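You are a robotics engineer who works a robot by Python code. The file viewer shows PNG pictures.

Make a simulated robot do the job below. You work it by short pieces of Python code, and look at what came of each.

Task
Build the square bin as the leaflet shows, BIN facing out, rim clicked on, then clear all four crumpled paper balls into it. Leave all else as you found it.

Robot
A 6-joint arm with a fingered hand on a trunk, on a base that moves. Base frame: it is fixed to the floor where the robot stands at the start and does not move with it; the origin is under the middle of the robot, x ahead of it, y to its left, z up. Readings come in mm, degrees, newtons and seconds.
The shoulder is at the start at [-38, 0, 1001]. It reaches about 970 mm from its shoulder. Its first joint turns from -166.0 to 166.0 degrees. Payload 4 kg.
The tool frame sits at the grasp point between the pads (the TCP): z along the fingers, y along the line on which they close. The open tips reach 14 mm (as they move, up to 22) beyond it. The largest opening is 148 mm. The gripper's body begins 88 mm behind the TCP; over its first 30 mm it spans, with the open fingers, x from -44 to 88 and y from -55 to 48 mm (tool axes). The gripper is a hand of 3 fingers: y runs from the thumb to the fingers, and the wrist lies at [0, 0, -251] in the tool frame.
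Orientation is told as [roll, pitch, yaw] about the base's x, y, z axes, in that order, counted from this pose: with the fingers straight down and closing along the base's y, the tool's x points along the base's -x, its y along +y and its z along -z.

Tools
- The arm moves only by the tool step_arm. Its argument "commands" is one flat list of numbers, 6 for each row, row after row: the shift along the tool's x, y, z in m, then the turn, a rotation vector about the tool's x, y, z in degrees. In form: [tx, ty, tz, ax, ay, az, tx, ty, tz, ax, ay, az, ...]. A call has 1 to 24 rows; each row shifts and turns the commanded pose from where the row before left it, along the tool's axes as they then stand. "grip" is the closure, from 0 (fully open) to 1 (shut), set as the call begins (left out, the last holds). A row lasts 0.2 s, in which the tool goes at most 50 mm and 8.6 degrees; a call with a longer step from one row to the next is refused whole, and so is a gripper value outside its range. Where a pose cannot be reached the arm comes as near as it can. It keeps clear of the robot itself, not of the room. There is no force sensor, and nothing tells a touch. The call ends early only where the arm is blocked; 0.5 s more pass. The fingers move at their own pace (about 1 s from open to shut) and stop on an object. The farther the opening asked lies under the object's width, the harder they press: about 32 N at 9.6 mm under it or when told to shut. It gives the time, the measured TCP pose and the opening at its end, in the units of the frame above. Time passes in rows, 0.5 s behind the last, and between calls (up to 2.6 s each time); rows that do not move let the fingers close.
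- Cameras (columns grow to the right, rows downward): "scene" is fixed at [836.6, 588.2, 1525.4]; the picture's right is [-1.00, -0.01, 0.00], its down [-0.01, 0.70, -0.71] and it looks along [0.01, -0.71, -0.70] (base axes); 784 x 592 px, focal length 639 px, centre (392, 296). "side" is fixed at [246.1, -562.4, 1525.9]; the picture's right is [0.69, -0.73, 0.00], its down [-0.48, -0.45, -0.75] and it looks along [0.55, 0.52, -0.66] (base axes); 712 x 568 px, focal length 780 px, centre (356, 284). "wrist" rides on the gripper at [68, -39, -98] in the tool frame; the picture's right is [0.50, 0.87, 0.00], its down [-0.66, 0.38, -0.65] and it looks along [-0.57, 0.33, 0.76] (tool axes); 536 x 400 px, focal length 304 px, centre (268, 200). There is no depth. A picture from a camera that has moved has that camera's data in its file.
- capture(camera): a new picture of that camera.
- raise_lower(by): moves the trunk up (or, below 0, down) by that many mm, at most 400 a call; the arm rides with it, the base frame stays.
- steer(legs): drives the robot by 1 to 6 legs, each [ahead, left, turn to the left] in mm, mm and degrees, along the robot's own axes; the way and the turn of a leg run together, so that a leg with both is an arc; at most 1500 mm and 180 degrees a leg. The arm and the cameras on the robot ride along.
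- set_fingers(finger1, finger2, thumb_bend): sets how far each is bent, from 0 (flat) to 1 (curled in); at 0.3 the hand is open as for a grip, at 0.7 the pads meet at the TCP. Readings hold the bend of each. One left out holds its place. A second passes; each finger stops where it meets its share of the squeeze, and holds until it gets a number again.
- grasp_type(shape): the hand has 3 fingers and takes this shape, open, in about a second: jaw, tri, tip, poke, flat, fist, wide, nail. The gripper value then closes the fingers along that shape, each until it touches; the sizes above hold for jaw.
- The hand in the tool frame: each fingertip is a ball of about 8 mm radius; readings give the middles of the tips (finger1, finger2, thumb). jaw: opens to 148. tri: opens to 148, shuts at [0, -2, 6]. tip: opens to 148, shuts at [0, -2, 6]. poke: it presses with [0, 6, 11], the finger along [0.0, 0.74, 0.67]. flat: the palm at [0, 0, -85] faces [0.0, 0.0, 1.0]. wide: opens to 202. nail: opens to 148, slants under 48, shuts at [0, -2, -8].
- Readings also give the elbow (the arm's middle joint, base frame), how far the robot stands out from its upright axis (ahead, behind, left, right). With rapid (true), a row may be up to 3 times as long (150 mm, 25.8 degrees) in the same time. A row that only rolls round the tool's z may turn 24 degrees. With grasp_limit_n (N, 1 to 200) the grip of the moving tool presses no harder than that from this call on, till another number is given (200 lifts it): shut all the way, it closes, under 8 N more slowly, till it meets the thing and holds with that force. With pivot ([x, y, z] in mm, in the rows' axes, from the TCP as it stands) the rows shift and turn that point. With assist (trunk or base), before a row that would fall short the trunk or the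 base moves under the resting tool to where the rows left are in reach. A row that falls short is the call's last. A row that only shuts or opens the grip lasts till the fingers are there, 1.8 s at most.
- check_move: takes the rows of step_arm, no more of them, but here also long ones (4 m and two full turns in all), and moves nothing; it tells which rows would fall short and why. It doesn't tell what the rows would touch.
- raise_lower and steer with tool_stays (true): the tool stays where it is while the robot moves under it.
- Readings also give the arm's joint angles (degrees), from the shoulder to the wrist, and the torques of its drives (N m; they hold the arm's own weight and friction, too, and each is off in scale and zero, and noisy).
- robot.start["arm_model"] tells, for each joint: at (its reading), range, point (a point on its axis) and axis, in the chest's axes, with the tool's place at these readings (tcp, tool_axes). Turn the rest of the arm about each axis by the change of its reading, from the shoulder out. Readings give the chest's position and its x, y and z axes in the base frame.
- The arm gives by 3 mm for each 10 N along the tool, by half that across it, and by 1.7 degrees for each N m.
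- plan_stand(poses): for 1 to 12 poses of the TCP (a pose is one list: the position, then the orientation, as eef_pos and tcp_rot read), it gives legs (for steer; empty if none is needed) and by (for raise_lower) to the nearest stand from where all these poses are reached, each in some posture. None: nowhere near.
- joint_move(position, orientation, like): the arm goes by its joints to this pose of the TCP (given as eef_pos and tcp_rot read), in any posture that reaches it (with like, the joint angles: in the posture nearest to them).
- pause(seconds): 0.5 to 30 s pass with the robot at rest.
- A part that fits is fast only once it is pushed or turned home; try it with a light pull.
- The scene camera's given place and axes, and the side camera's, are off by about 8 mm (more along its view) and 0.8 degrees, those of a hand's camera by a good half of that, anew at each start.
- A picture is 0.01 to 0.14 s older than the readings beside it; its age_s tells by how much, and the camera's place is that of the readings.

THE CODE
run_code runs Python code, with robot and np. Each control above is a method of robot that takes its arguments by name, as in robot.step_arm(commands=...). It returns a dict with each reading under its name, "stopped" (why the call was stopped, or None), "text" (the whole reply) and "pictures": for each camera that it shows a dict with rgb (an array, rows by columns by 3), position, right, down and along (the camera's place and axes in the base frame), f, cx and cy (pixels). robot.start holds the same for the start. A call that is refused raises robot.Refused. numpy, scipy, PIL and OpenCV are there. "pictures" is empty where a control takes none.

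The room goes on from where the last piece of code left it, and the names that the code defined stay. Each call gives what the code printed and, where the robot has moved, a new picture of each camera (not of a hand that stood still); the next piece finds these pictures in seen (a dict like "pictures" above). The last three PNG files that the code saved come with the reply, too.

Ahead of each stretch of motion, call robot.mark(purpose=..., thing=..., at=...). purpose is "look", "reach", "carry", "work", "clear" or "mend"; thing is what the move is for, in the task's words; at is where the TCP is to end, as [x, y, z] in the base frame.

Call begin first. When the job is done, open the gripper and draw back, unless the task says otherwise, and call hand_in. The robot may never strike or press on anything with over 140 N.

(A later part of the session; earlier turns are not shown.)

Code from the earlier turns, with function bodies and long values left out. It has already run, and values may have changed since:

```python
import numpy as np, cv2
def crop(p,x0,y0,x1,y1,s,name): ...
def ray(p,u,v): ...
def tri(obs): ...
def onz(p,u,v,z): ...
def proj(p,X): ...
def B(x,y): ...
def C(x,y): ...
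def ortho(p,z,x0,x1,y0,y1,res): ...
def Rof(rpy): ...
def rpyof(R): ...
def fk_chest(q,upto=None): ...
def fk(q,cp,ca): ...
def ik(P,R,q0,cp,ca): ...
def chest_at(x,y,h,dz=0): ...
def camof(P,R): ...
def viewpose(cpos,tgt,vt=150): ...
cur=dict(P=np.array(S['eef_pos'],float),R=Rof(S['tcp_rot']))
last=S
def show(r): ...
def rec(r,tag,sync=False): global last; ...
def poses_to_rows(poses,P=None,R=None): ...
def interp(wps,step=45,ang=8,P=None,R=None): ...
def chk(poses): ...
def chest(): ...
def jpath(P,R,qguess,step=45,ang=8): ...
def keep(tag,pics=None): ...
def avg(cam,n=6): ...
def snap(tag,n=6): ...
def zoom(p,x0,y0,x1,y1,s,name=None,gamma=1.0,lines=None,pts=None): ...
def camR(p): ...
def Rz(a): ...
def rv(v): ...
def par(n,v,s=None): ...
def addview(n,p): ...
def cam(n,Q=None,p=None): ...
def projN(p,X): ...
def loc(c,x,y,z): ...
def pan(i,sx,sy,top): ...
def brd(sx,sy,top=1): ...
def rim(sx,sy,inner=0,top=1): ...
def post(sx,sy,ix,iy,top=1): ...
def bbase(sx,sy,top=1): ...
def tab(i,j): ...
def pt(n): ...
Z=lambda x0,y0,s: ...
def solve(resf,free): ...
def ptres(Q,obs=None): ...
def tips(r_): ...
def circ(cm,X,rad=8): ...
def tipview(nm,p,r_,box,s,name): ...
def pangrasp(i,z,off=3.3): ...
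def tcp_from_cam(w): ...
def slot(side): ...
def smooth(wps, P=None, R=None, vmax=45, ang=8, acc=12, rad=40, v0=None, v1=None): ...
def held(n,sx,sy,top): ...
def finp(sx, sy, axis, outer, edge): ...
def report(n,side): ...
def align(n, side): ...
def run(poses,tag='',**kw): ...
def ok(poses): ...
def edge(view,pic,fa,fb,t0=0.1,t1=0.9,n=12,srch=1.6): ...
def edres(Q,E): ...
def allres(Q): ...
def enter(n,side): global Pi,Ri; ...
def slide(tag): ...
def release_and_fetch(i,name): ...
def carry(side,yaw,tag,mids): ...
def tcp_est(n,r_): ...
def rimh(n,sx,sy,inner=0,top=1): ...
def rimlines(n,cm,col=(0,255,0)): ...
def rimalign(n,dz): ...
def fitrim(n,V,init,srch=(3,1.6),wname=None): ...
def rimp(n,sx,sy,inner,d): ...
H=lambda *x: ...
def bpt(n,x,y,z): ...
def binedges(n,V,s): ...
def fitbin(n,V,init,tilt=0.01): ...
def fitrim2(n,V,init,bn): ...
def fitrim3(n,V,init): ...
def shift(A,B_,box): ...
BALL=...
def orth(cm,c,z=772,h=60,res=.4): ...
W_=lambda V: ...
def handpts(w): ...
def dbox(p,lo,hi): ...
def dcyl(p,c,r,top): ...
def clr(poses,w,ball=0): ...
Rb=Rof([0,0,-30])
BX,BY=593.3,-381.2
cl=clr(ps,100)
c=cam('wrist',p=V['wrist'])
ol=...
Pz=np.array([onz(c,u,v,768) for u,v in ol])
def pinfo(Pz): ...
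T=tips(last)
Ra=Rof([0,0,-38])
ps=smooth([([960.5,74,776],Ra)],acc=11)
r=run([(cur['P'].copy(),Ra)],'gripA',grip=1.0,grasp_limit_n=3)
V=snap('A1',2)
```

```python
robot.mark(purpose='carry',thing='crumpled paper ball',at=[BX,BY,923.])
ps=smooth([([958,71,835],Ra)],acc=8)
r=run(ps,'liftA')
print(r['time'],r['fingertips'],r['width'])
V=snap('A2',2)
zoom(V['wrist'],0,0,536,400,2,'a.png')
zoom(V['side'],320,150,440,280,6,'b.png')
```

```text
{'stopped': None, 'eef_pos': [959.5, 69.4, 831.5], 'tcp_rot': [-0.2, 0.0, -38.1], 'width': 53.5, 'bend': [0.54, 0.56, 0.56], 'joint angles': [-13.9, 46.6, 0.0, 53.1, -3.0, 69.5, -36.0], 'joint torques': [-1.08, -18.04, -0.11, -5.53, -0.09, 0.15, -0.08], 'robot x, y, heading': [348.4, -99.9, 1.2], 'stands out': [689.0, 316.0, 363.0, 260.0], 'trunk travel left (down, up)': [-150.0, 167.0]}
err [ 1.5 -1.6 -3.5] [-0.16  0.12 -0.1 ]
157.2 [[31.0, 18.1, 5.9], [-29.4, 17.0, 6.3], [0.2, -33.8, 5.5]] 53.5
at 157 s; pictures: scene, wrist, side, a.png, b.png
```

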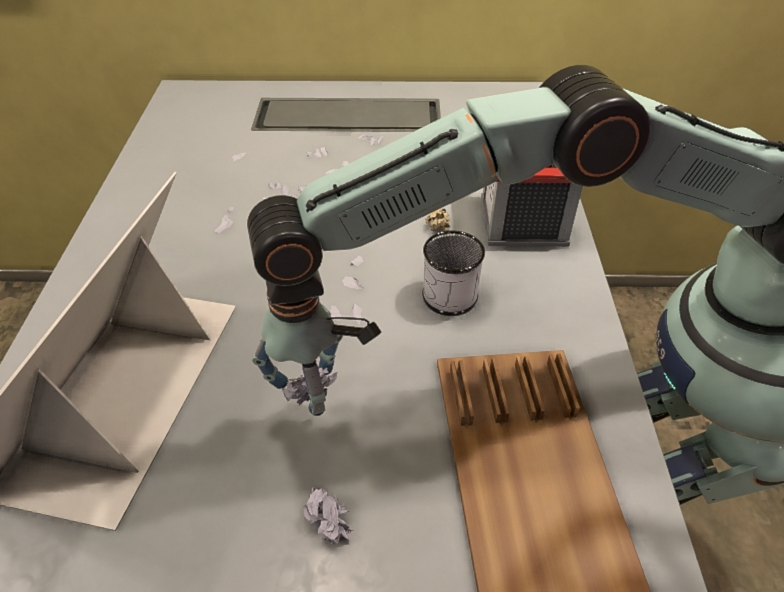

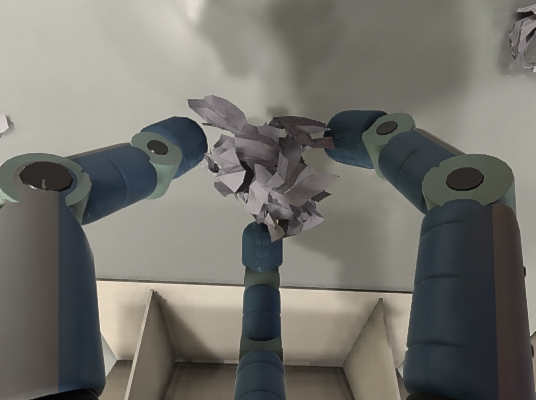

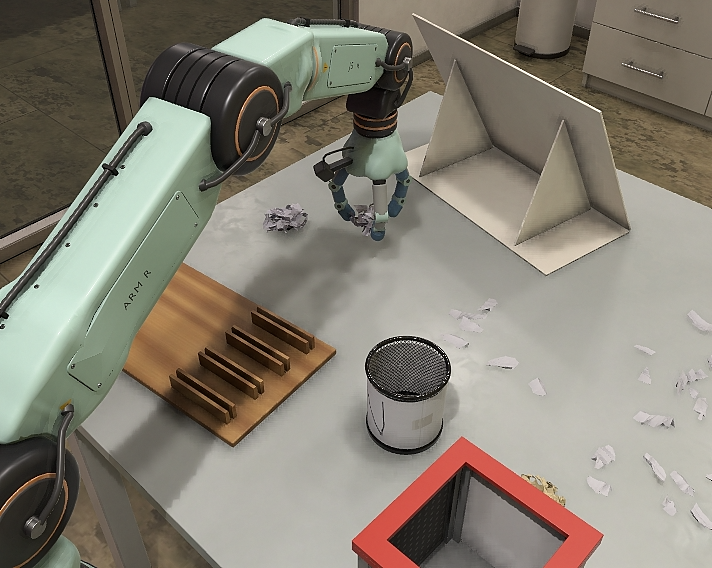

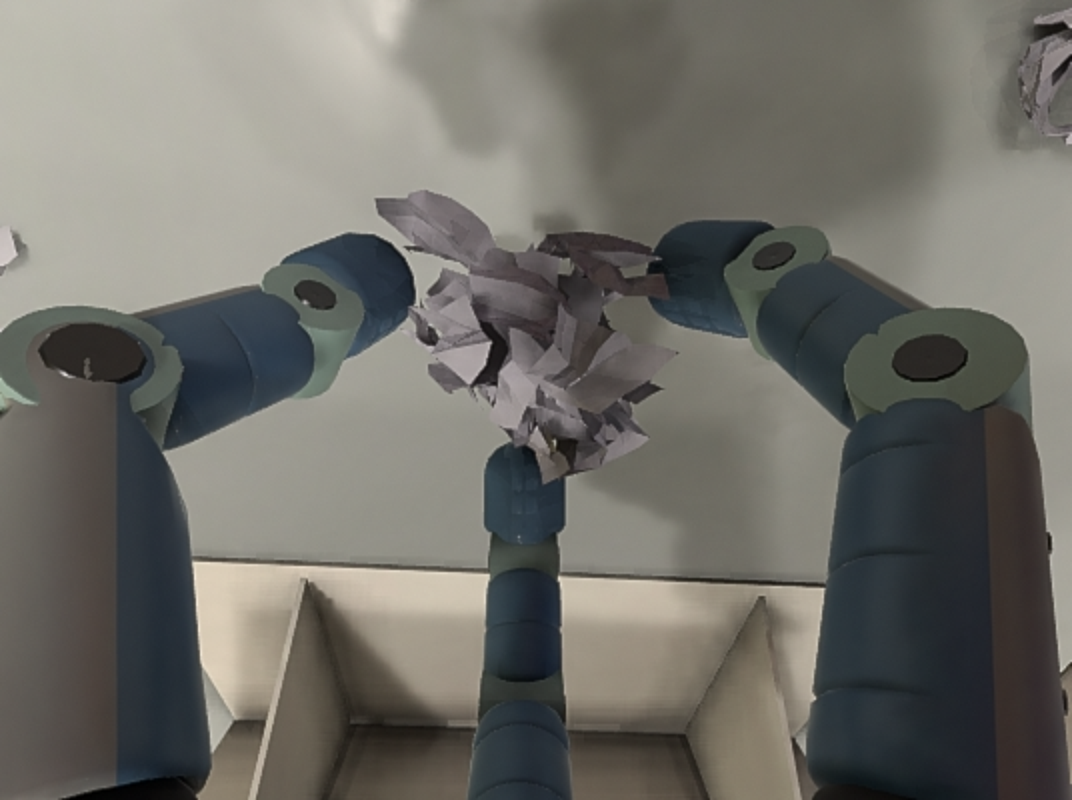

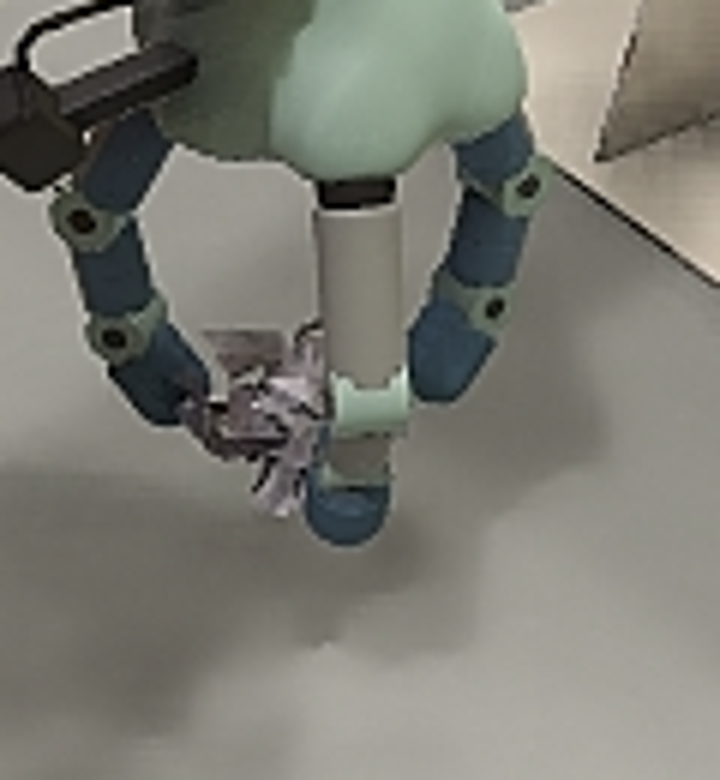

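```python
Rb=Rof([0,0,-45])
ps=smooth([([915,20,915],Ra),([700,-250,964],Rb),([BX,BY+1,964],Rb),([BX,BY+1,929],Rb)],rad=30,acc=12,vmax=46)
cl=clr(ps,55,ball=30);print(len(ps),cl,clr(ps[-1:],70)['bin'])
assert min(cl['bin'])>5 and min(cl['cup'])>25
r=run(ps,'carryA')
print(r['fingertips'],r['width'])
VA=snap('A3',1)
zoom(VA['wrist'],0,0,536,400,2,'a.png',gamma=0.7)
if 45<r['width']<60 and abs(r['eef_pos'][0]-BX)<4 and abs(r['eef_pos'][1]-BY)<4:
    robot.mark(purpose='clear',thing='crumpled paper ball',at=[BX,BY,930.])
    r=run([(cur['P']+[0,0,1],cur['R'])],'dropA',grip=0.51)
    V=snap('A4',2)
    zoom(V['wrist'],100,0,440,300,3,'b.png',gamma=0.7)
```

```text
18 {'bin': [394, 387, 373, 351, 321, 281, 240, 200, 161, 125, 91, 62, 41, 23, 20, 28, 29, 20, 11], 'cup': [183, 176, 164, 148, 130, 100, 72, 53, 42, 46, 52, 59, 77, 104, 138, 173, 190, 191, 187], 'leaf': [70, 74, 84, 98, 118, 144, 171, 198, 225, 252, 279, 308, 340, 374, 410, 448, 470, 477, 477]} [387, 6]
{'stopped': None, 'eef_pos': [592.0, -379.1, 927.4], 'tcp_rot': [-0.1, 0.1, -45.1], 'width': 53.4, 'bend': [0.55, 0.56, 0.56], 'joint angles': [50.1, 2.9, 0.0, 117.7, 10.8, 52.7, -99.8], 'joint torques': [0.04, -8.84, 0.14, -3.6, -0.1, -0.08, -0.05], 'robot x, y, heading': [348.4, -99.9, 1.2], 'stands out': [313.0, 316.0, 363.0, 346.0], 'trunk travel left (down, up)': [-150.0, 167.0]}
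err [-1.3  1.1 -1.6] [ 0.    0.14 -0.1 ]
[[31.2, 18.0, 4.3], [-29.1, 17.6, 6.3], [0.2, -33.8, 5.5]] 53.4
{'stopped': None, 'eef_pos': [592.3, -382.2, 927.4], 'tcp_rot': [-0.1, 0.1, -45.1], 'width': 72.3, 'bend': [0.5, 0.51, 0.5], 'joint angles': [50.2, 3.0, 0.0, 117.6, 10.8, 52.6, -99.9], 'joint torques': [0.6, -9.04, -0.27, -4.55, 0.05, 0.04, -0.11], 'robot x, y, heading': [348.4, -99.9, 1.2], 'stands out': [318.0, 316.0, 363.0, 349.0], 'trunk travel left (down, up)': [-150.0, 167.0]}
err [-1.  -2.  -2.6] [ 0.    0.14 -0.1 ]
at 162 s; pictures: scene, wrist, side, a.png, b.png
```

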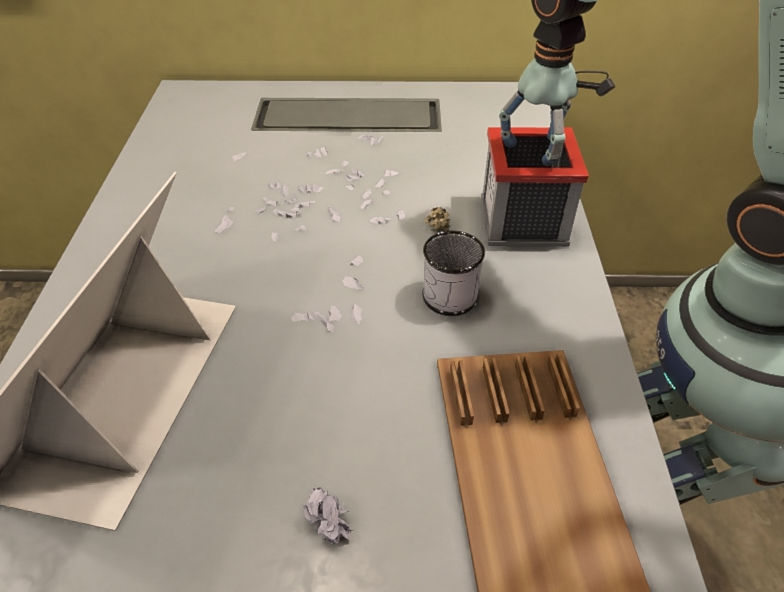

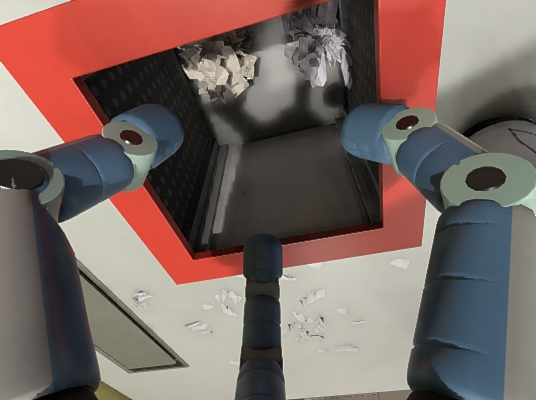

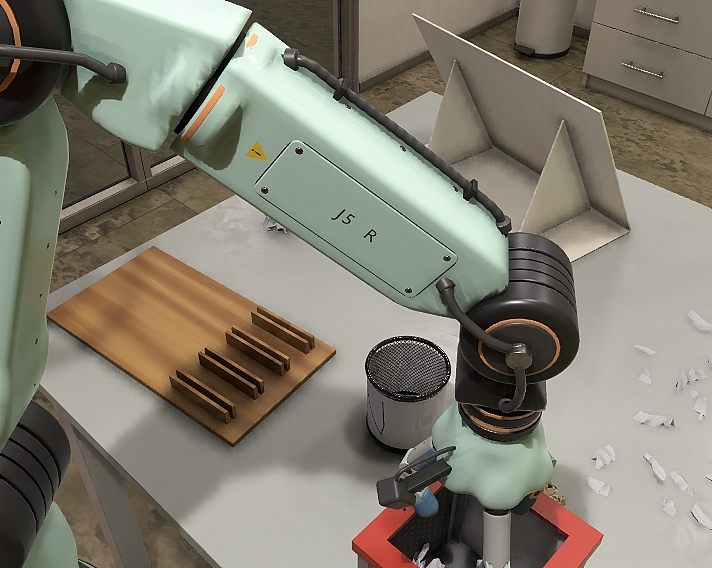

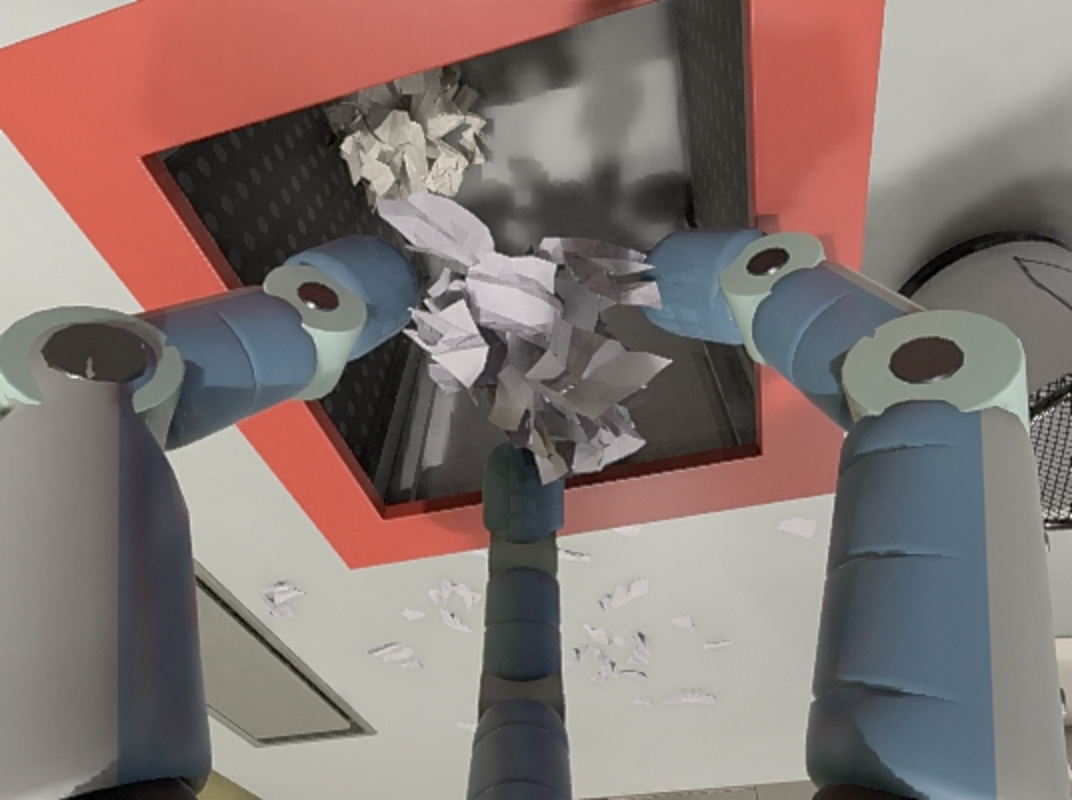

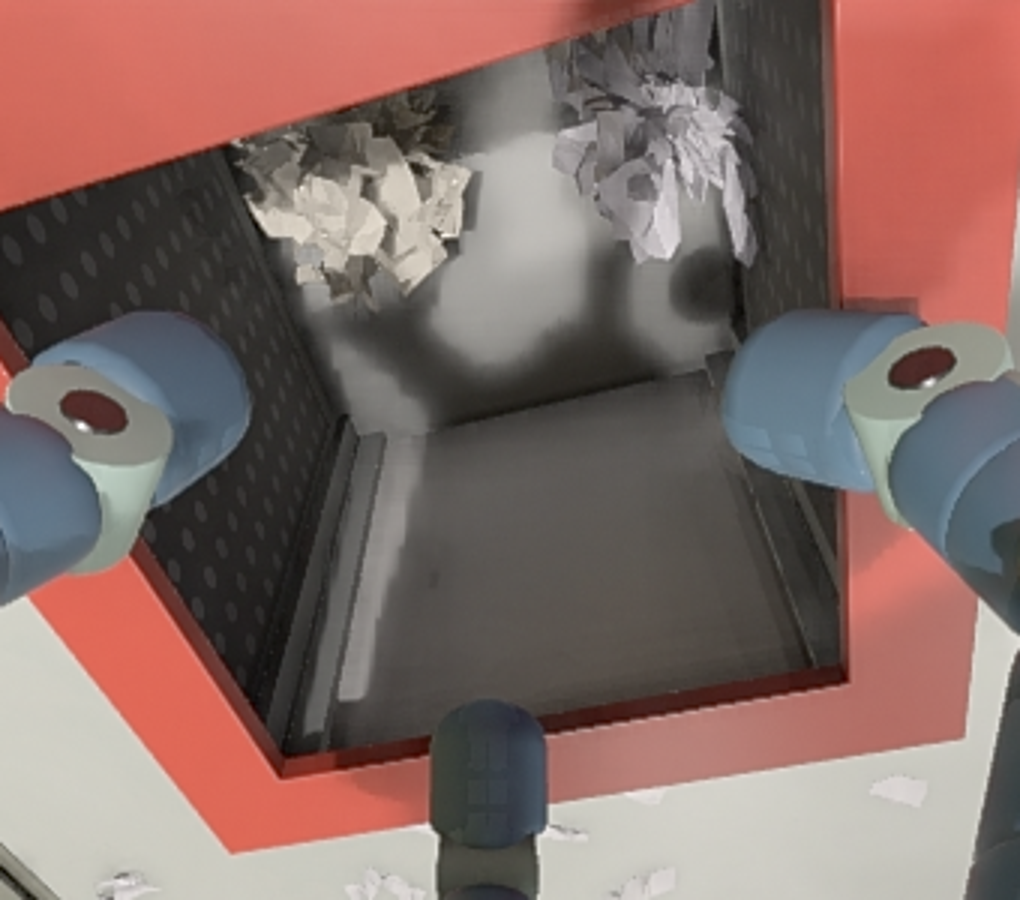

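```python
ol=np.array([(310,640),(385,660),(440,700),(495,755),(515,852),(495,920),(410,920),(340,865),(280,800),(268,745)])/5+[250,360]
ce,an=pinfo(np.array([onz(cam('scene'),u,v,768) for u,v in ol]))
Ra=Rof([0,0,-68])
ps=smooth([([BX,BY+1,958],Rb),([690,-250,958],Rof([0,0,-50])),([923,231,900],Ra),([923,231,860],Ra)],rad=35,acc=14,vmax=48)
cl=clr(ps,100);print(len(ps),cl)
assert min(cl['bin'][2:])>15 and min(cl['cup'])>25
robot.mark(purpose='reach',thing='crumpled paper ball',at=[924.,229.,776.])
r=run(ps,'toB',grip=0.32)
V=snap('B0',3)
c=cam('wrist',p=V['wrist'])
zoom(V['wrist'],0,0,536,400,2,'a.png',pts=[proj(c,BALL['B'][0])])
zoom(V['side'],230,130,350,260,6,'b.png')
```

```text
centre [923.2 230.7] axis -51 len 90.0 wid 49.0
19 {'bin': [1, 15, 25, 30, 31, 29, 48, 79, 116, 157, 199, 243, 289, 335, 381, 428, 475, 507, 517, 517], 'cup': [178, 183, 173, 144, 108, 81, 69, 64, 59, 54, 55, 78, 110, 148, 189, 231, 275, 304, 311, 310], 'leaf': [460, 460, 445, 415, 377, 341, 311, 288, 268, 249, 230, 211, 192, 173, 154, 135, 116, 104, 100, 100]}
{'stopped': None, 'eef_pos': [925.3, 228.8, 857.7], 'tcp_rot': [-0.1, -0.1, -68.1], 'width': 99.6, 'bend': [0.43, 0.43, 0.43], 'joint angles': [-28.1, 53.6, 0.0, 36.7, -5.5, 79.9, 8.0], 'joint torques': [-1.87, -20.17, -0.85, -4.8, 0.12, -0.06, -0.17], 'robot x, y, heading': [348.4, -99.9, 1.2], 'stands out': [655.0, 316.0, 396.0, 260.0], 'trunk travel left (down, up)': [-150.0, 167.0]}
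err [ 2.3 -2.2 -2.3] [-0.13  0.06 -0.1 ]
at 167 s; pictures: scene, wrist, side, a.png, b.png
```

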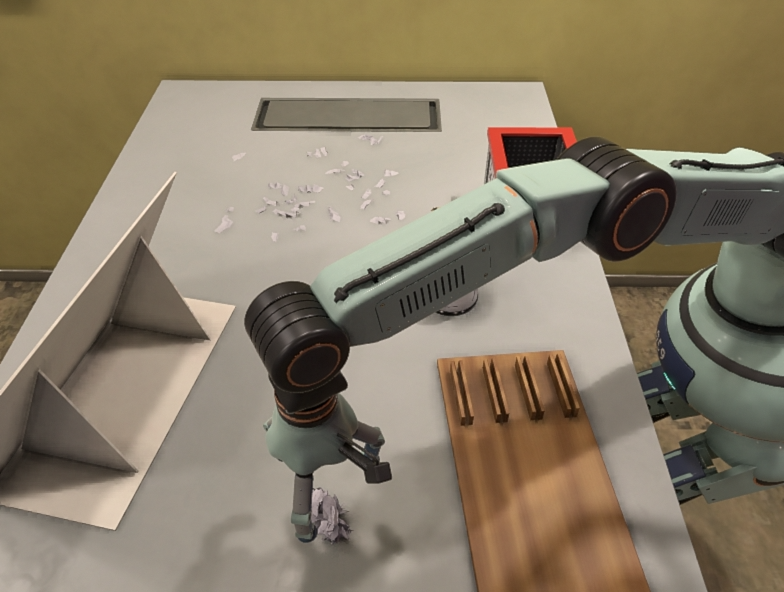

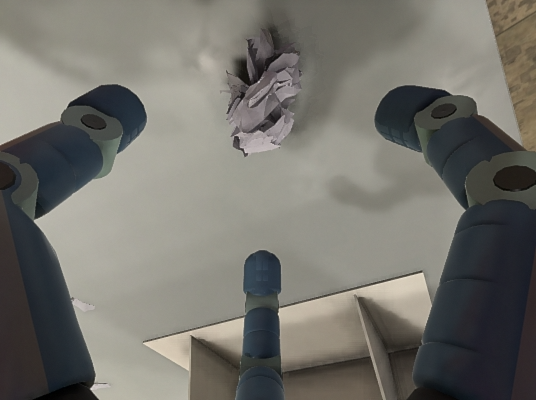

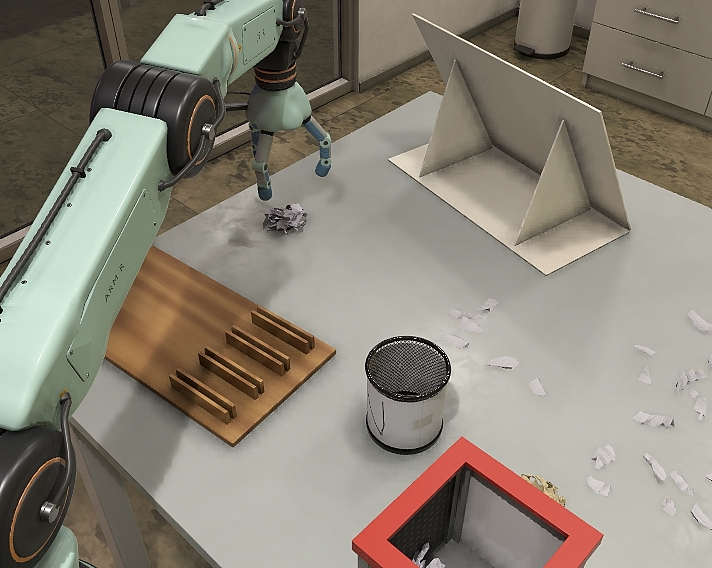

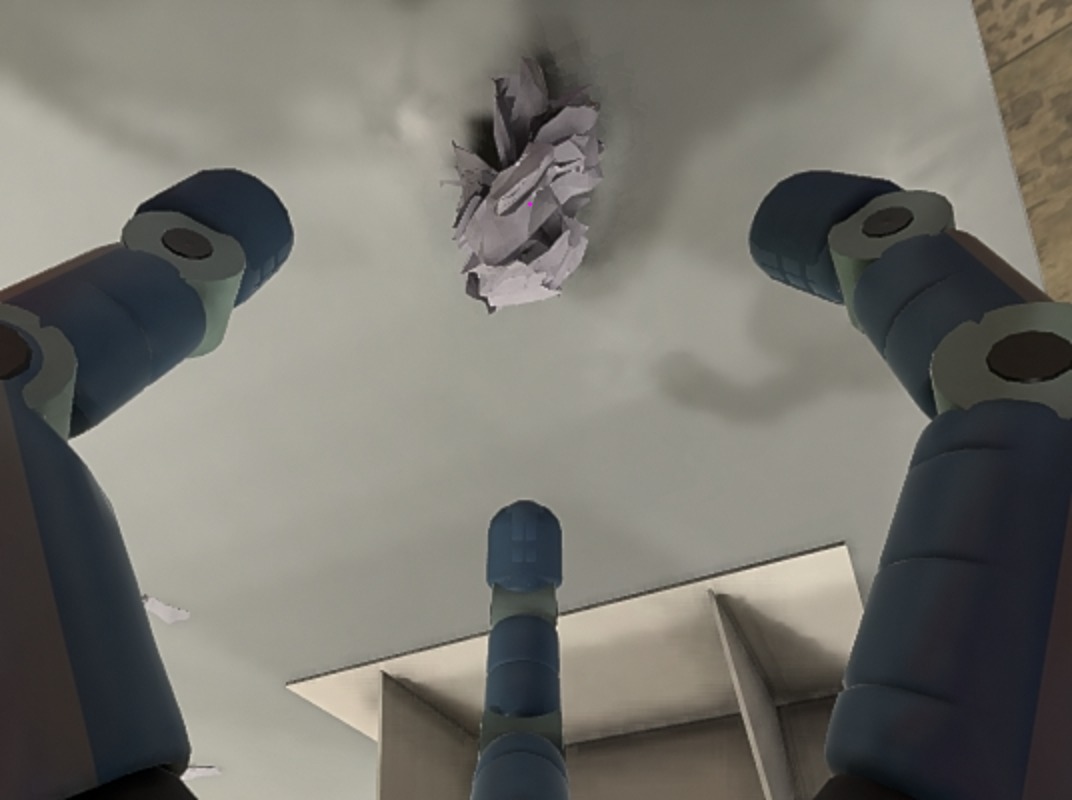

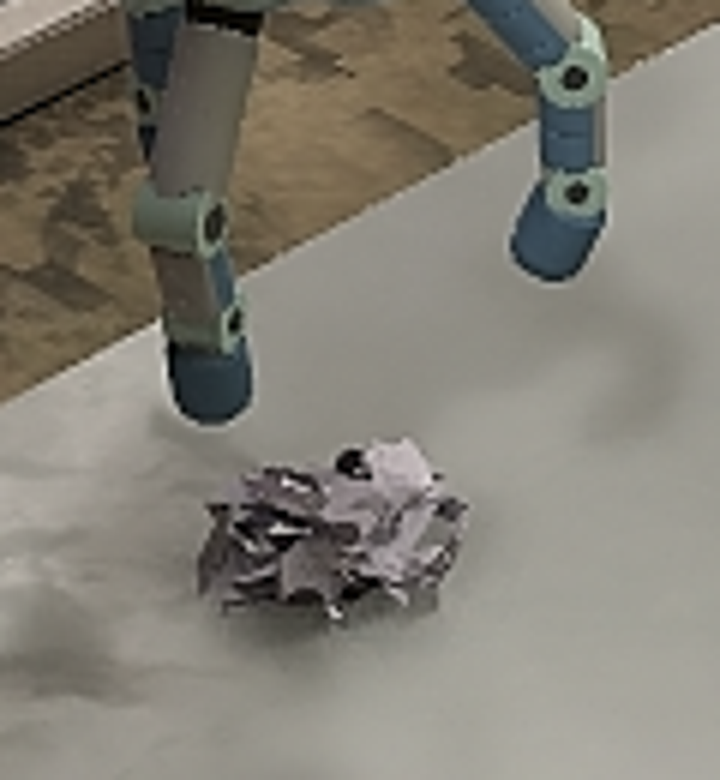

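```python
ol=np.array([(525,56),(597,95),(603,150),(600,180),(587,240),(560,295),(492,312),(467,290),(452,235),(453,142),(493,77)])/2
Pz=np.array([onz(c,u,v,770) for u,v in ol]);print(Pz[:,:2].round(0))
ce,an=pinfo(Pz)
print(tri([(cam('scene'),327.5,515.5),(cam('side'),285.5,218.5),(c,264,96)]))
print('ends',tri([(cam('side'),230+400/6,130+465/6),(c,515/2,285/2),(cam('scene'),250+300/5,360+740/5)]))
```

```text
[[891. 254.]
 [911. 264.]
 [925. 256.]
 [932. 251.]
 [946. 236.]
 [957. 217.]
 [948. 193.]
 [935. 192.]
 [917. 202.]
 [896. 223.]
 [890. 243.]]
centre [922.7 227.6] axis -48 len 83.0 wid 46.0
(array([923.5, 229.4, 767. ]), [1.1, 0.5, 1.5])
ends (array([941.8, 219.5, 782.7]), [1.8, 8.4, 7.7])
at 167 s; pictures: none, as the robot has not moved
```

```python
Ra=Rof([0,0,-108])
ps=smooth([([922,230.8,812],Ra),([921.8,230.8,775.5],Ra)],acc=14,rad=15,ang=8.3)
print(len(ps),[(round(P[2]),round(rpyof(R)[2])) for P,R in ps])
r=run(ps,'downB',grip=0.35)
print(tips(r).round(1))
assert 768.5<r['eef_pos'][2]<775.5
r=run([(cur['P'].copy(),Ra)],'gripB',grip=1.0,grasp_limit_n=3)
print(r['time'],r['fingertips'],r['width'])
V=snap('B1',2)
zoom(V['wrist'],0,0,536,400,2,'a.png')
zoom(V['side'],230,130,350,260,6,'b.png')
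```

```text
8 [(857, -71), (851, -76), (842, -83), (832, -91), (822, -100), (811, -107), (789, -108), (776, -108)]
{'stopped': None, 'eef_pos': [923.6, 227.1, 773.1], 'tcp_rot': [0.2, -0.3, -108.3], 'width': 95.0, 'bend': [0.44, 0.44, 0.44], 'joint angles': [-27.6, 57.3, 0.0, 43.2, -5.8, 69.5, 48.6], 'joint torques': [-1.7, -19.39, -0.85, -4.91, -0.05, -0.08, -0.13], 'robot x, y, heading': [348.4, -99.9, 1.2], 'stands out': [652.0, 316.0, 422.0, 260.0], 'trunk travel left (down, up)': [-150.0, 167.0]}
err [ 1.8 -3.7 -2.4] [-0.35 -0.1  -0.3 ]
[[965.2 264.4 767.3]
 [935.  172.9 767.3]
 [870.3 245.1 766.9]]
{'stopped': None, 'eef_pos': [922.5, 229.7, 773.9], 'tcp_rot': [0.2, -0.2, -108.2], 'width': 46.3, 'bend': [0.57, 0.57, 0.58], 'joint angles': [-27.6, 57.2, 0.0, 43.3, -5.8, 69.5, 48.5], 'joint torques': [-2.16, -18.87, -0.03, -5.51, 0.09, 0.06, -0.11], 'robot x, y, heading': [348.4, -99.9, 1.2], 'stands out': [644.0, 316.0, 421.0, 260.0], 'trunk travel left (down, up)': [-150.0, 167.0]}
err [ 0.7 -1.1 -1.6] [-0.25 -0.13 -0.2 ]
170.8 [[27.2, 16.7, 6.0], [-27.6, 15.5, 6.4], [0.0, -30.3, 6.4]] 46.3
at 171 s; pictures: scene, wrist, side, a.png, b.png
```

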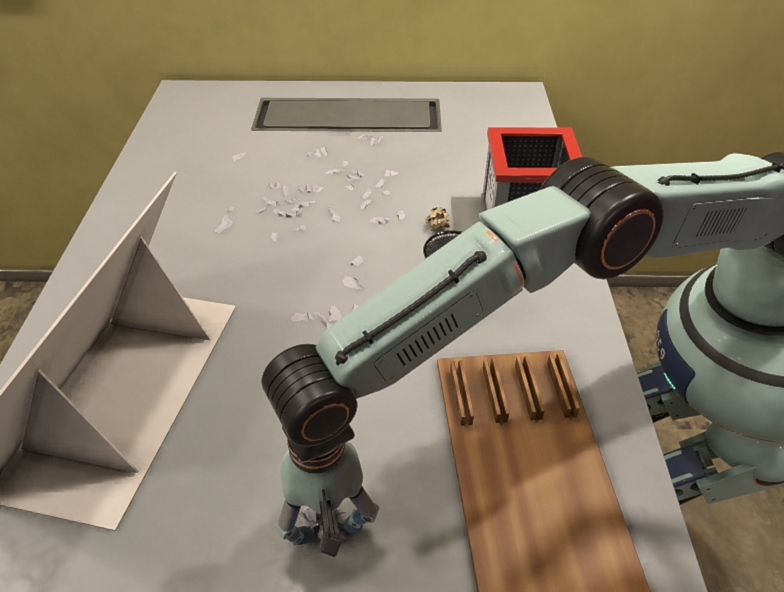

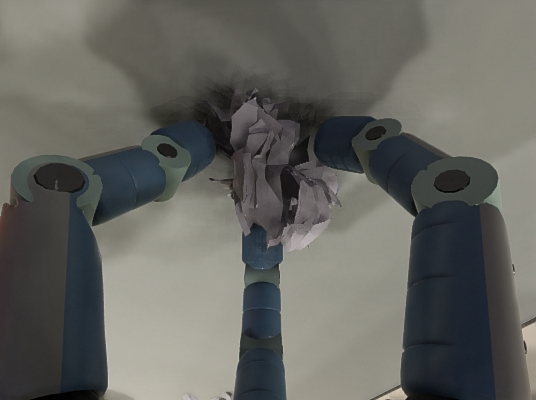

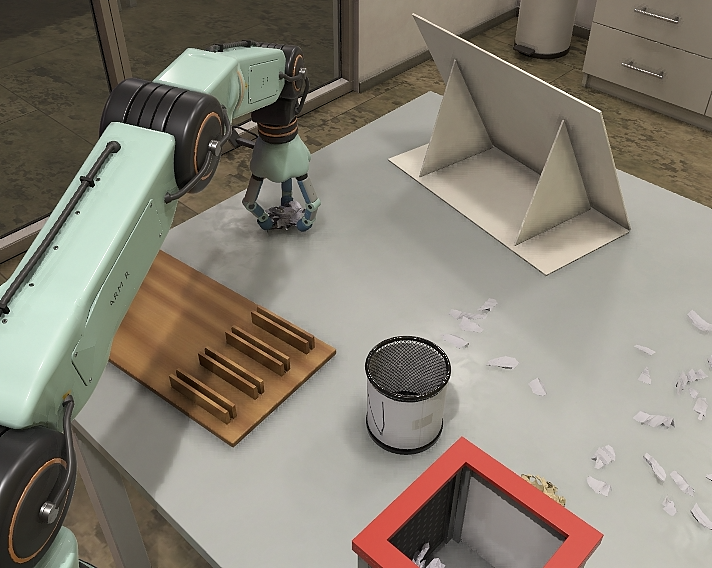

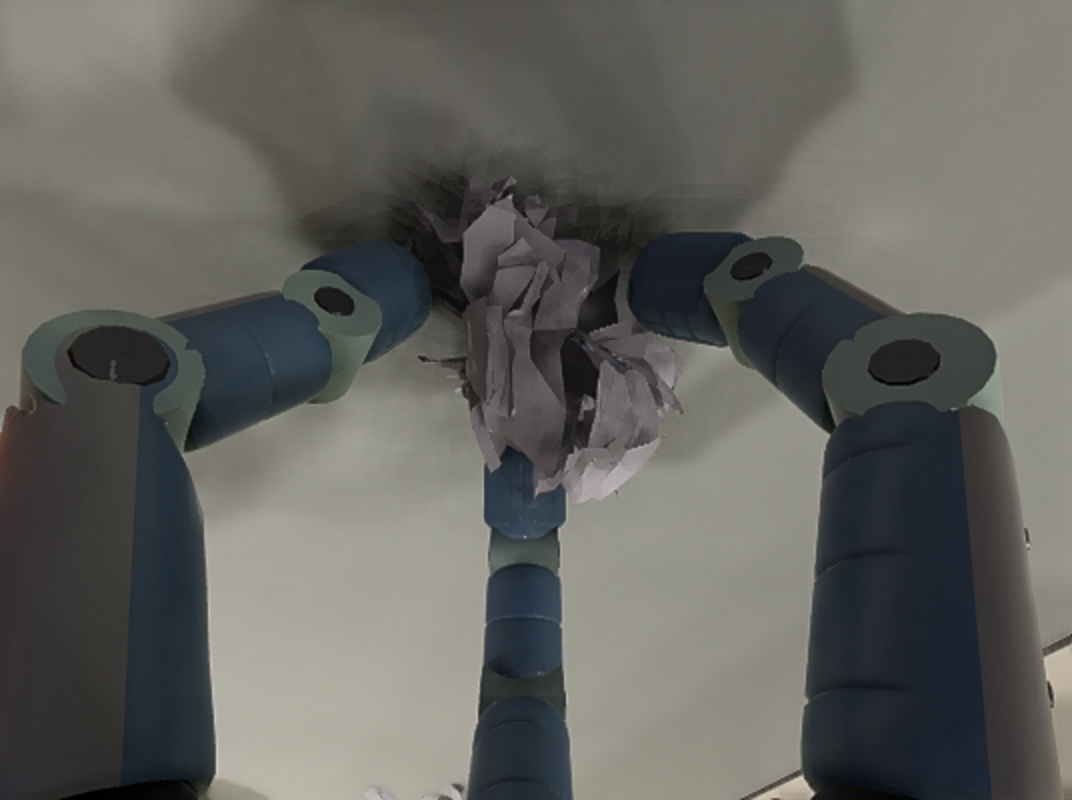

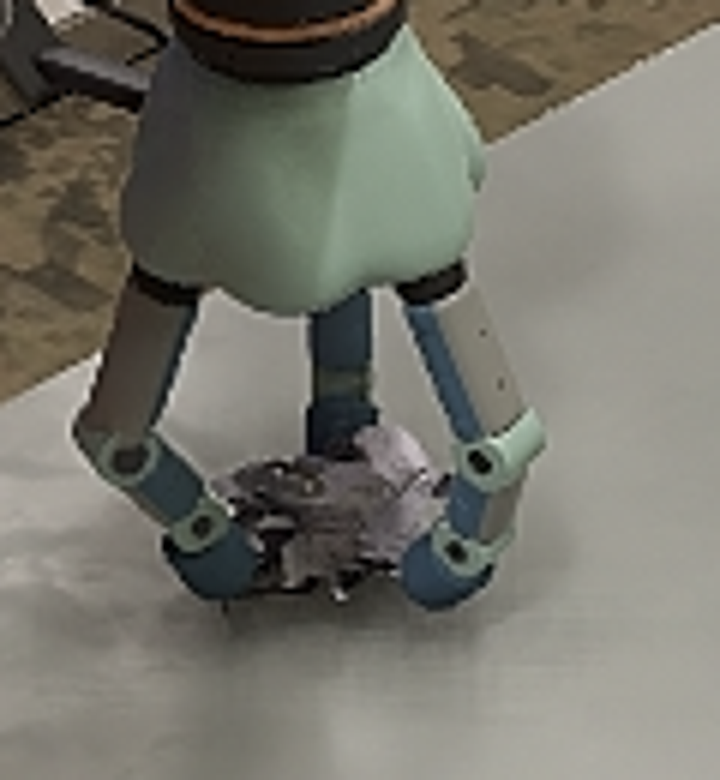

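```python
robot.mark(purpose='carry',thing='crumpled paper ball',at=[BX,BY,926.])
r=run(smooth([([919,226,835],Ra)],acc=8),'liftB')
print(r['fingertips'],r['width'])
V=snap('B2',1)
zoom(V['wrist'],0,0,536,400,2,'a.png')
zoom(V['side'],230,120,350,250,6,'b.png')
```

```text
{'stopped': None, 'eef_pos': [920.3, 222.2, 831.7], 'tcp_rot': [0.2, -0.3, -108.2], 'width': 43.2, 'bend': [0.58, 0.58, 0.59], 'joint angles': [-27.7, 52.1, 0.0, 43.7, -5.7, 74.2, 48.2], 'joint torques': [-2.3, -19.08, 0.15, -4.72, -0.02, -0.12, -0.01], 'robot x, y, heading': [348.4, -99.9, 1.2], 'stands out': [640.0, 316.0, 416.0, 260.0], 'trunk travel left (down, up)': [-150.0, 167.0]}
err [ 1.3 -3.8 -3.3] [-0.35 -0.1  -0.2 ]
[[26.9, 15.0, 5.8], [-26.2, 15.3, 5.2], [0.9, -27.8, 5.4]] 43.2
at 172 s; pictures: scene, wrist, side, a.png, b.png
```

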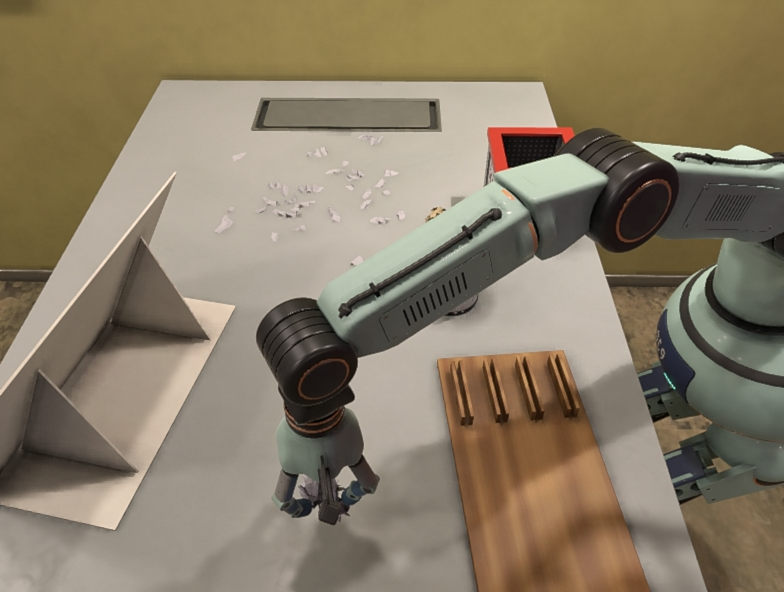

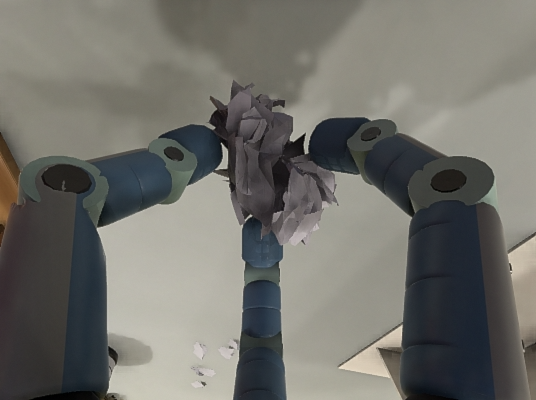

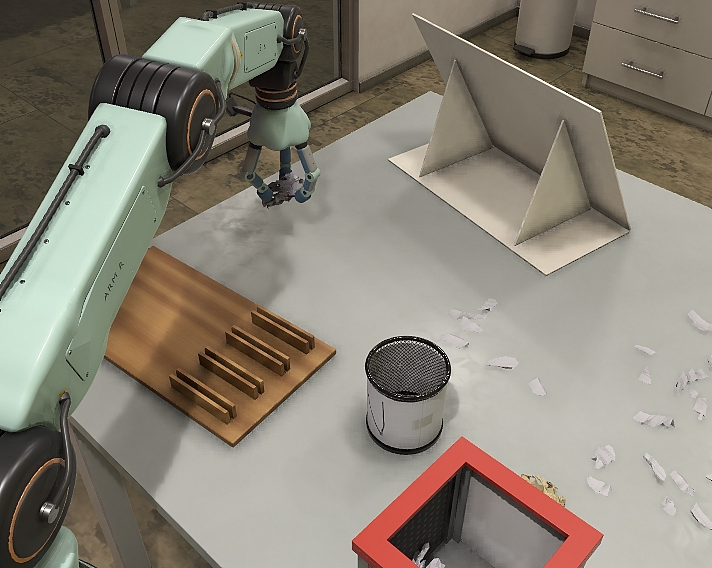

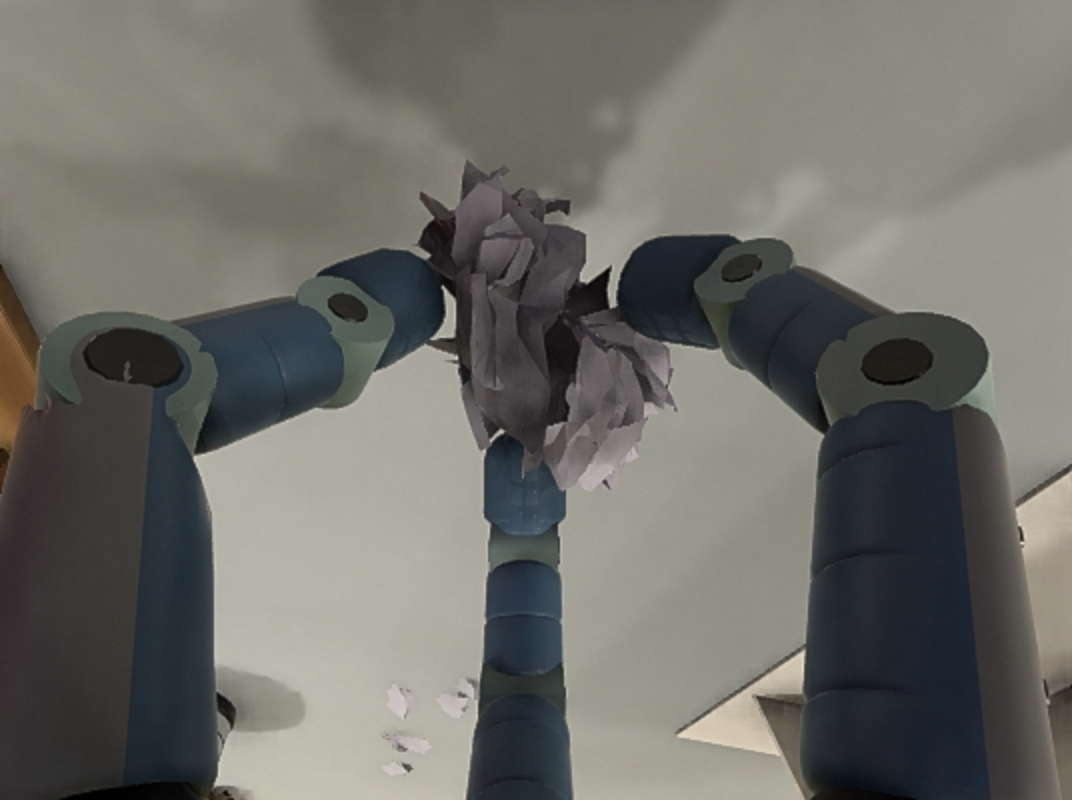

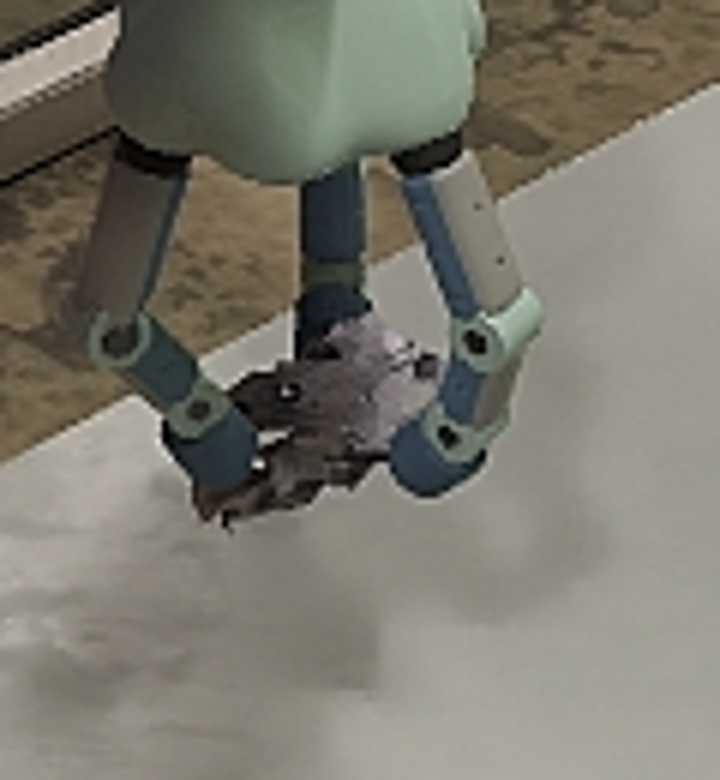

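```python
r=robot.pause(seconds=0.5);rec(r,'pauseB');print(r['time'],r['fingertips'],r['width'])
V=snap('B3',1)
zoom(V['wrist'],0,0,536,400,2,'a.png')
zoom(V['side'],230,120,350,250,6,'b.png')
```

```text
{'stopped': None, 'eef_pos': [920.3, 222.2, 831.7], 'tcp_rot': [0.2, -0.3, -108.2], 'width': 43.0, 'bend': [0.58, 0.58, 0.59], 'joint angles': [-27.7, 52.2, 0.0, 43.7, -5.7, 74.2, 48.2], 'joint torques': [-1.84, -18.68, -0.36, -5.31, 0.03, 0.04, -0.05], 'robot x, y, heading': [348.4, -99.9, 1.2], 'stands out': [640.0, 316.0, 416.0, 260.0], 'trunk travel left (down, up)': [-150.0, 167.0]}
172.8 [[26.2, 14.5, 5.1], [-26.2, 15.3, 5.2], [0.9, -27.8, 5.4]] 43.0
at 173 s; pictures: scene, wrist, side, a.png, b.png
```

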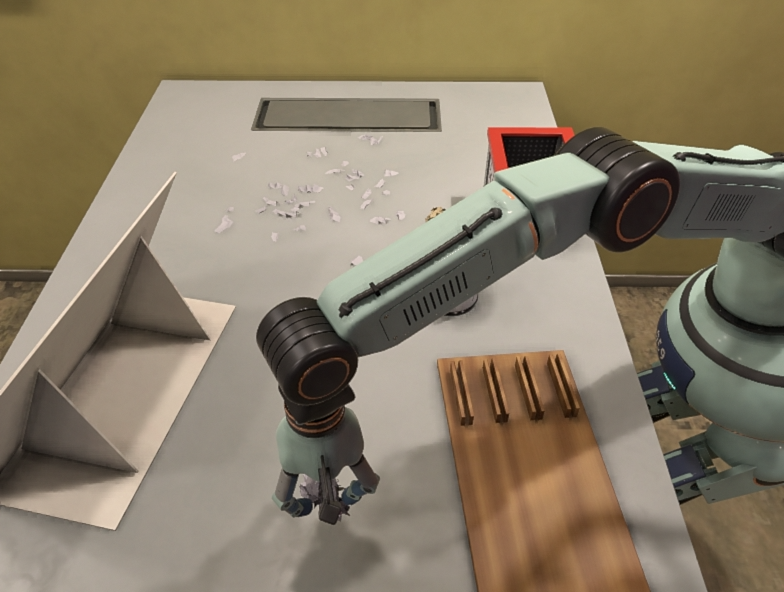

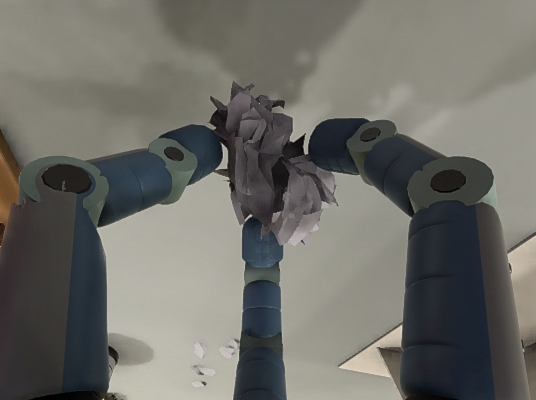

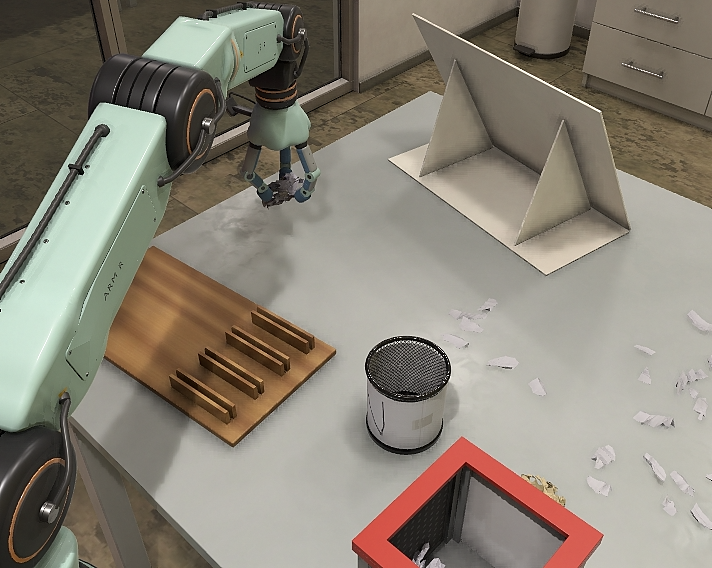

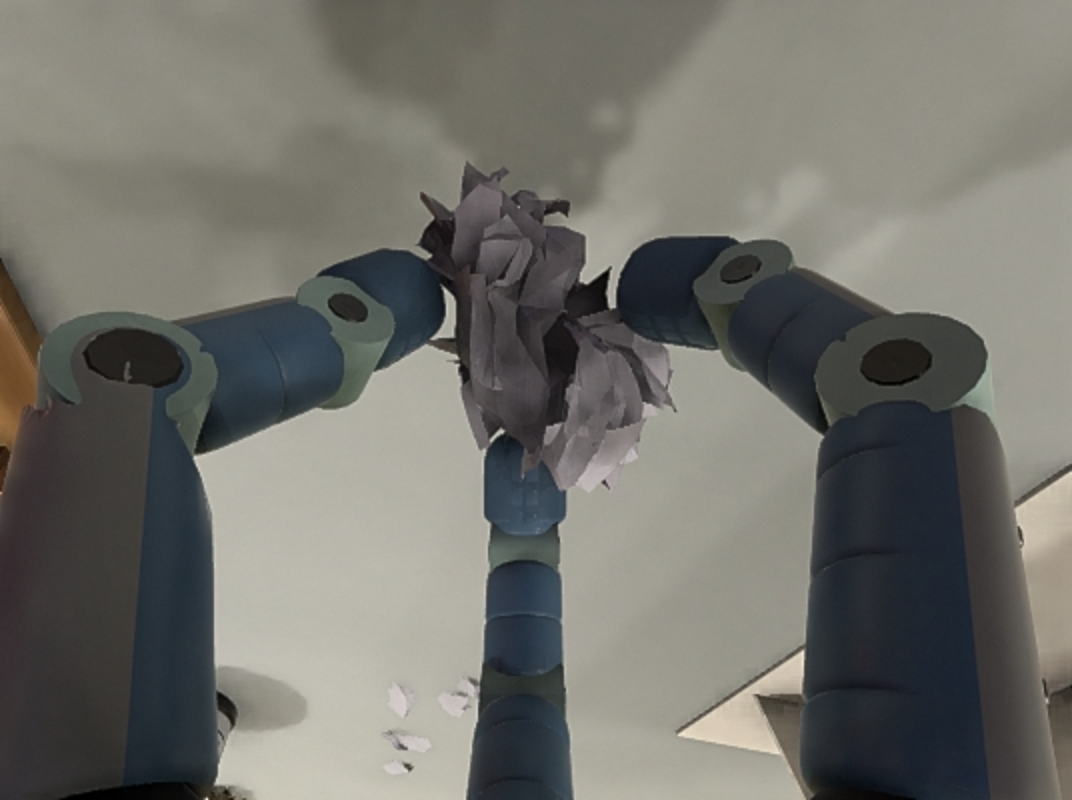

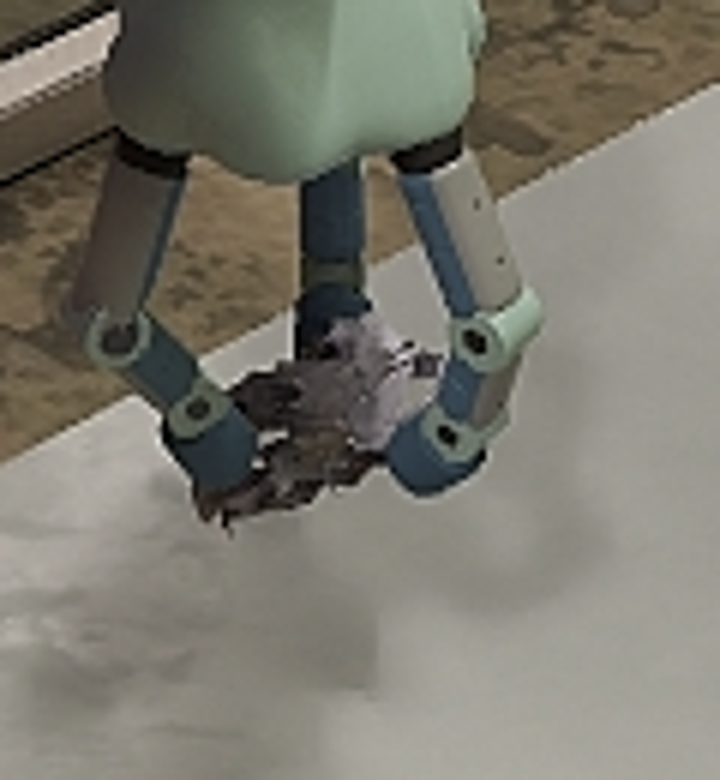

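```python
Rb=Rof([0,0,-115])
ps=smooth([([880,150,915],Ra),([680,-240,970],Rb),([BX+1,BY+1,970],Rb),([BX+1,BY+1,928],Rb)],rad=30,acc=11,vmax=46)
cl=clr(ps,45,ball=36);print(len(ps),cl,clr(ps[-1:],70)['bin'])
assert min(cl['bin'])>5 and min(cl['cup'])>25
r=run(ps,'carryB')
print(r['fingertips'],r['width'])
VA=snap('B4',1)
zoom(VA['wrist'],0,0,536,400,2,'a.png',gamma=0.7)
if 36<r['width']<50 and abs(r['eef_pos'][0]-BX)<4 and abs(r['eef_pos'][1]-BY)<4:
    robot.mark(purpose='clear',thing='crumpled paper ball',at=[BX,BY,929.])
    r=run([(cur['P']+[0,0,1],cur['R'])],'dropB',grip=0.53)
    V=snap('B5',2)
    zoom(V['wrist'],100,0,440,300,3,'b.png',gamma=0.7)
```

```text
20 {'bin': [525, 517, 501, 477, 445, 404, 359, 315, 271, 228, 186, 147, 108, 74, 45, 24, 20, 29, 30, 22, 14], 'cup': [312, 304, 289, 268, 242, 206, 167, 129, 96, 66, 47, 47, 53, 60, 79, 107, 139, 171, 180, 176, 171], 'leaf': [128, 132, 139, 150, 165, 184, 204, 224, 244, 264, 284, 305, 325, 345, 366, 393, 423, 453, 468, 471, 471]} [516, 6]
{'stopped': None, 'eef_pos': [594.4, -380.9, 925.3], 'tcp_rot': [0.1, 0.0, -115.3], 'width': 44.7, 'bend': [0.58, 0.58, 0.59], 'joint angles': [50.1, 3.0, 0.0, 117.8, 11.0, 52.3, -29.8], 'joint torques': [-0.01, -8.74, -0.13, -3.77, -0.12, -0.02, -0.06], 'robot x, y, heading': [348.4, -99.9, 1.2], 'stands out': [305.0, 316.0, 363.0, 357.0], 'trunk travel left (down, up)': [-150.0, 167.0]}
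err [ 0.1 -0.7 -2.7] [-0.04 -0.09 -0.3 ]
[[26.2, 14.5, 5.1], [-25.4, 13.8, 5.7], [0.2, -27.5, 5.0]] 44.7
{'stopped': None, 'eef_pos': [594.5, -380.7, 925.4], 'tcp_rot': [0.1, -0.1, -115.3], 'width': 70.2, 'bend': [0.51, 0.51, 0.51], 'joint angles': [50.1, 3.0, 0.0, 117.9, 11.0, 52.2, -29.8], 'joint torques': [0.45, -8.42, -0.25, -4.61, -0.03, 0.03, -0.09], 'robot x, y, heading': [348.4, -99.9, 1.2], 'stands out': [311.0, 316.0, 363.0, 363.0], 'trunk travel left (down, up)': [-150.0, 167.0]}
err [ 0.2 -0.5 -3.6] [-0.13 -0.05 -0.3 ]
at 178 s; pictures: scene, wrist, side, a.png, b.png
```

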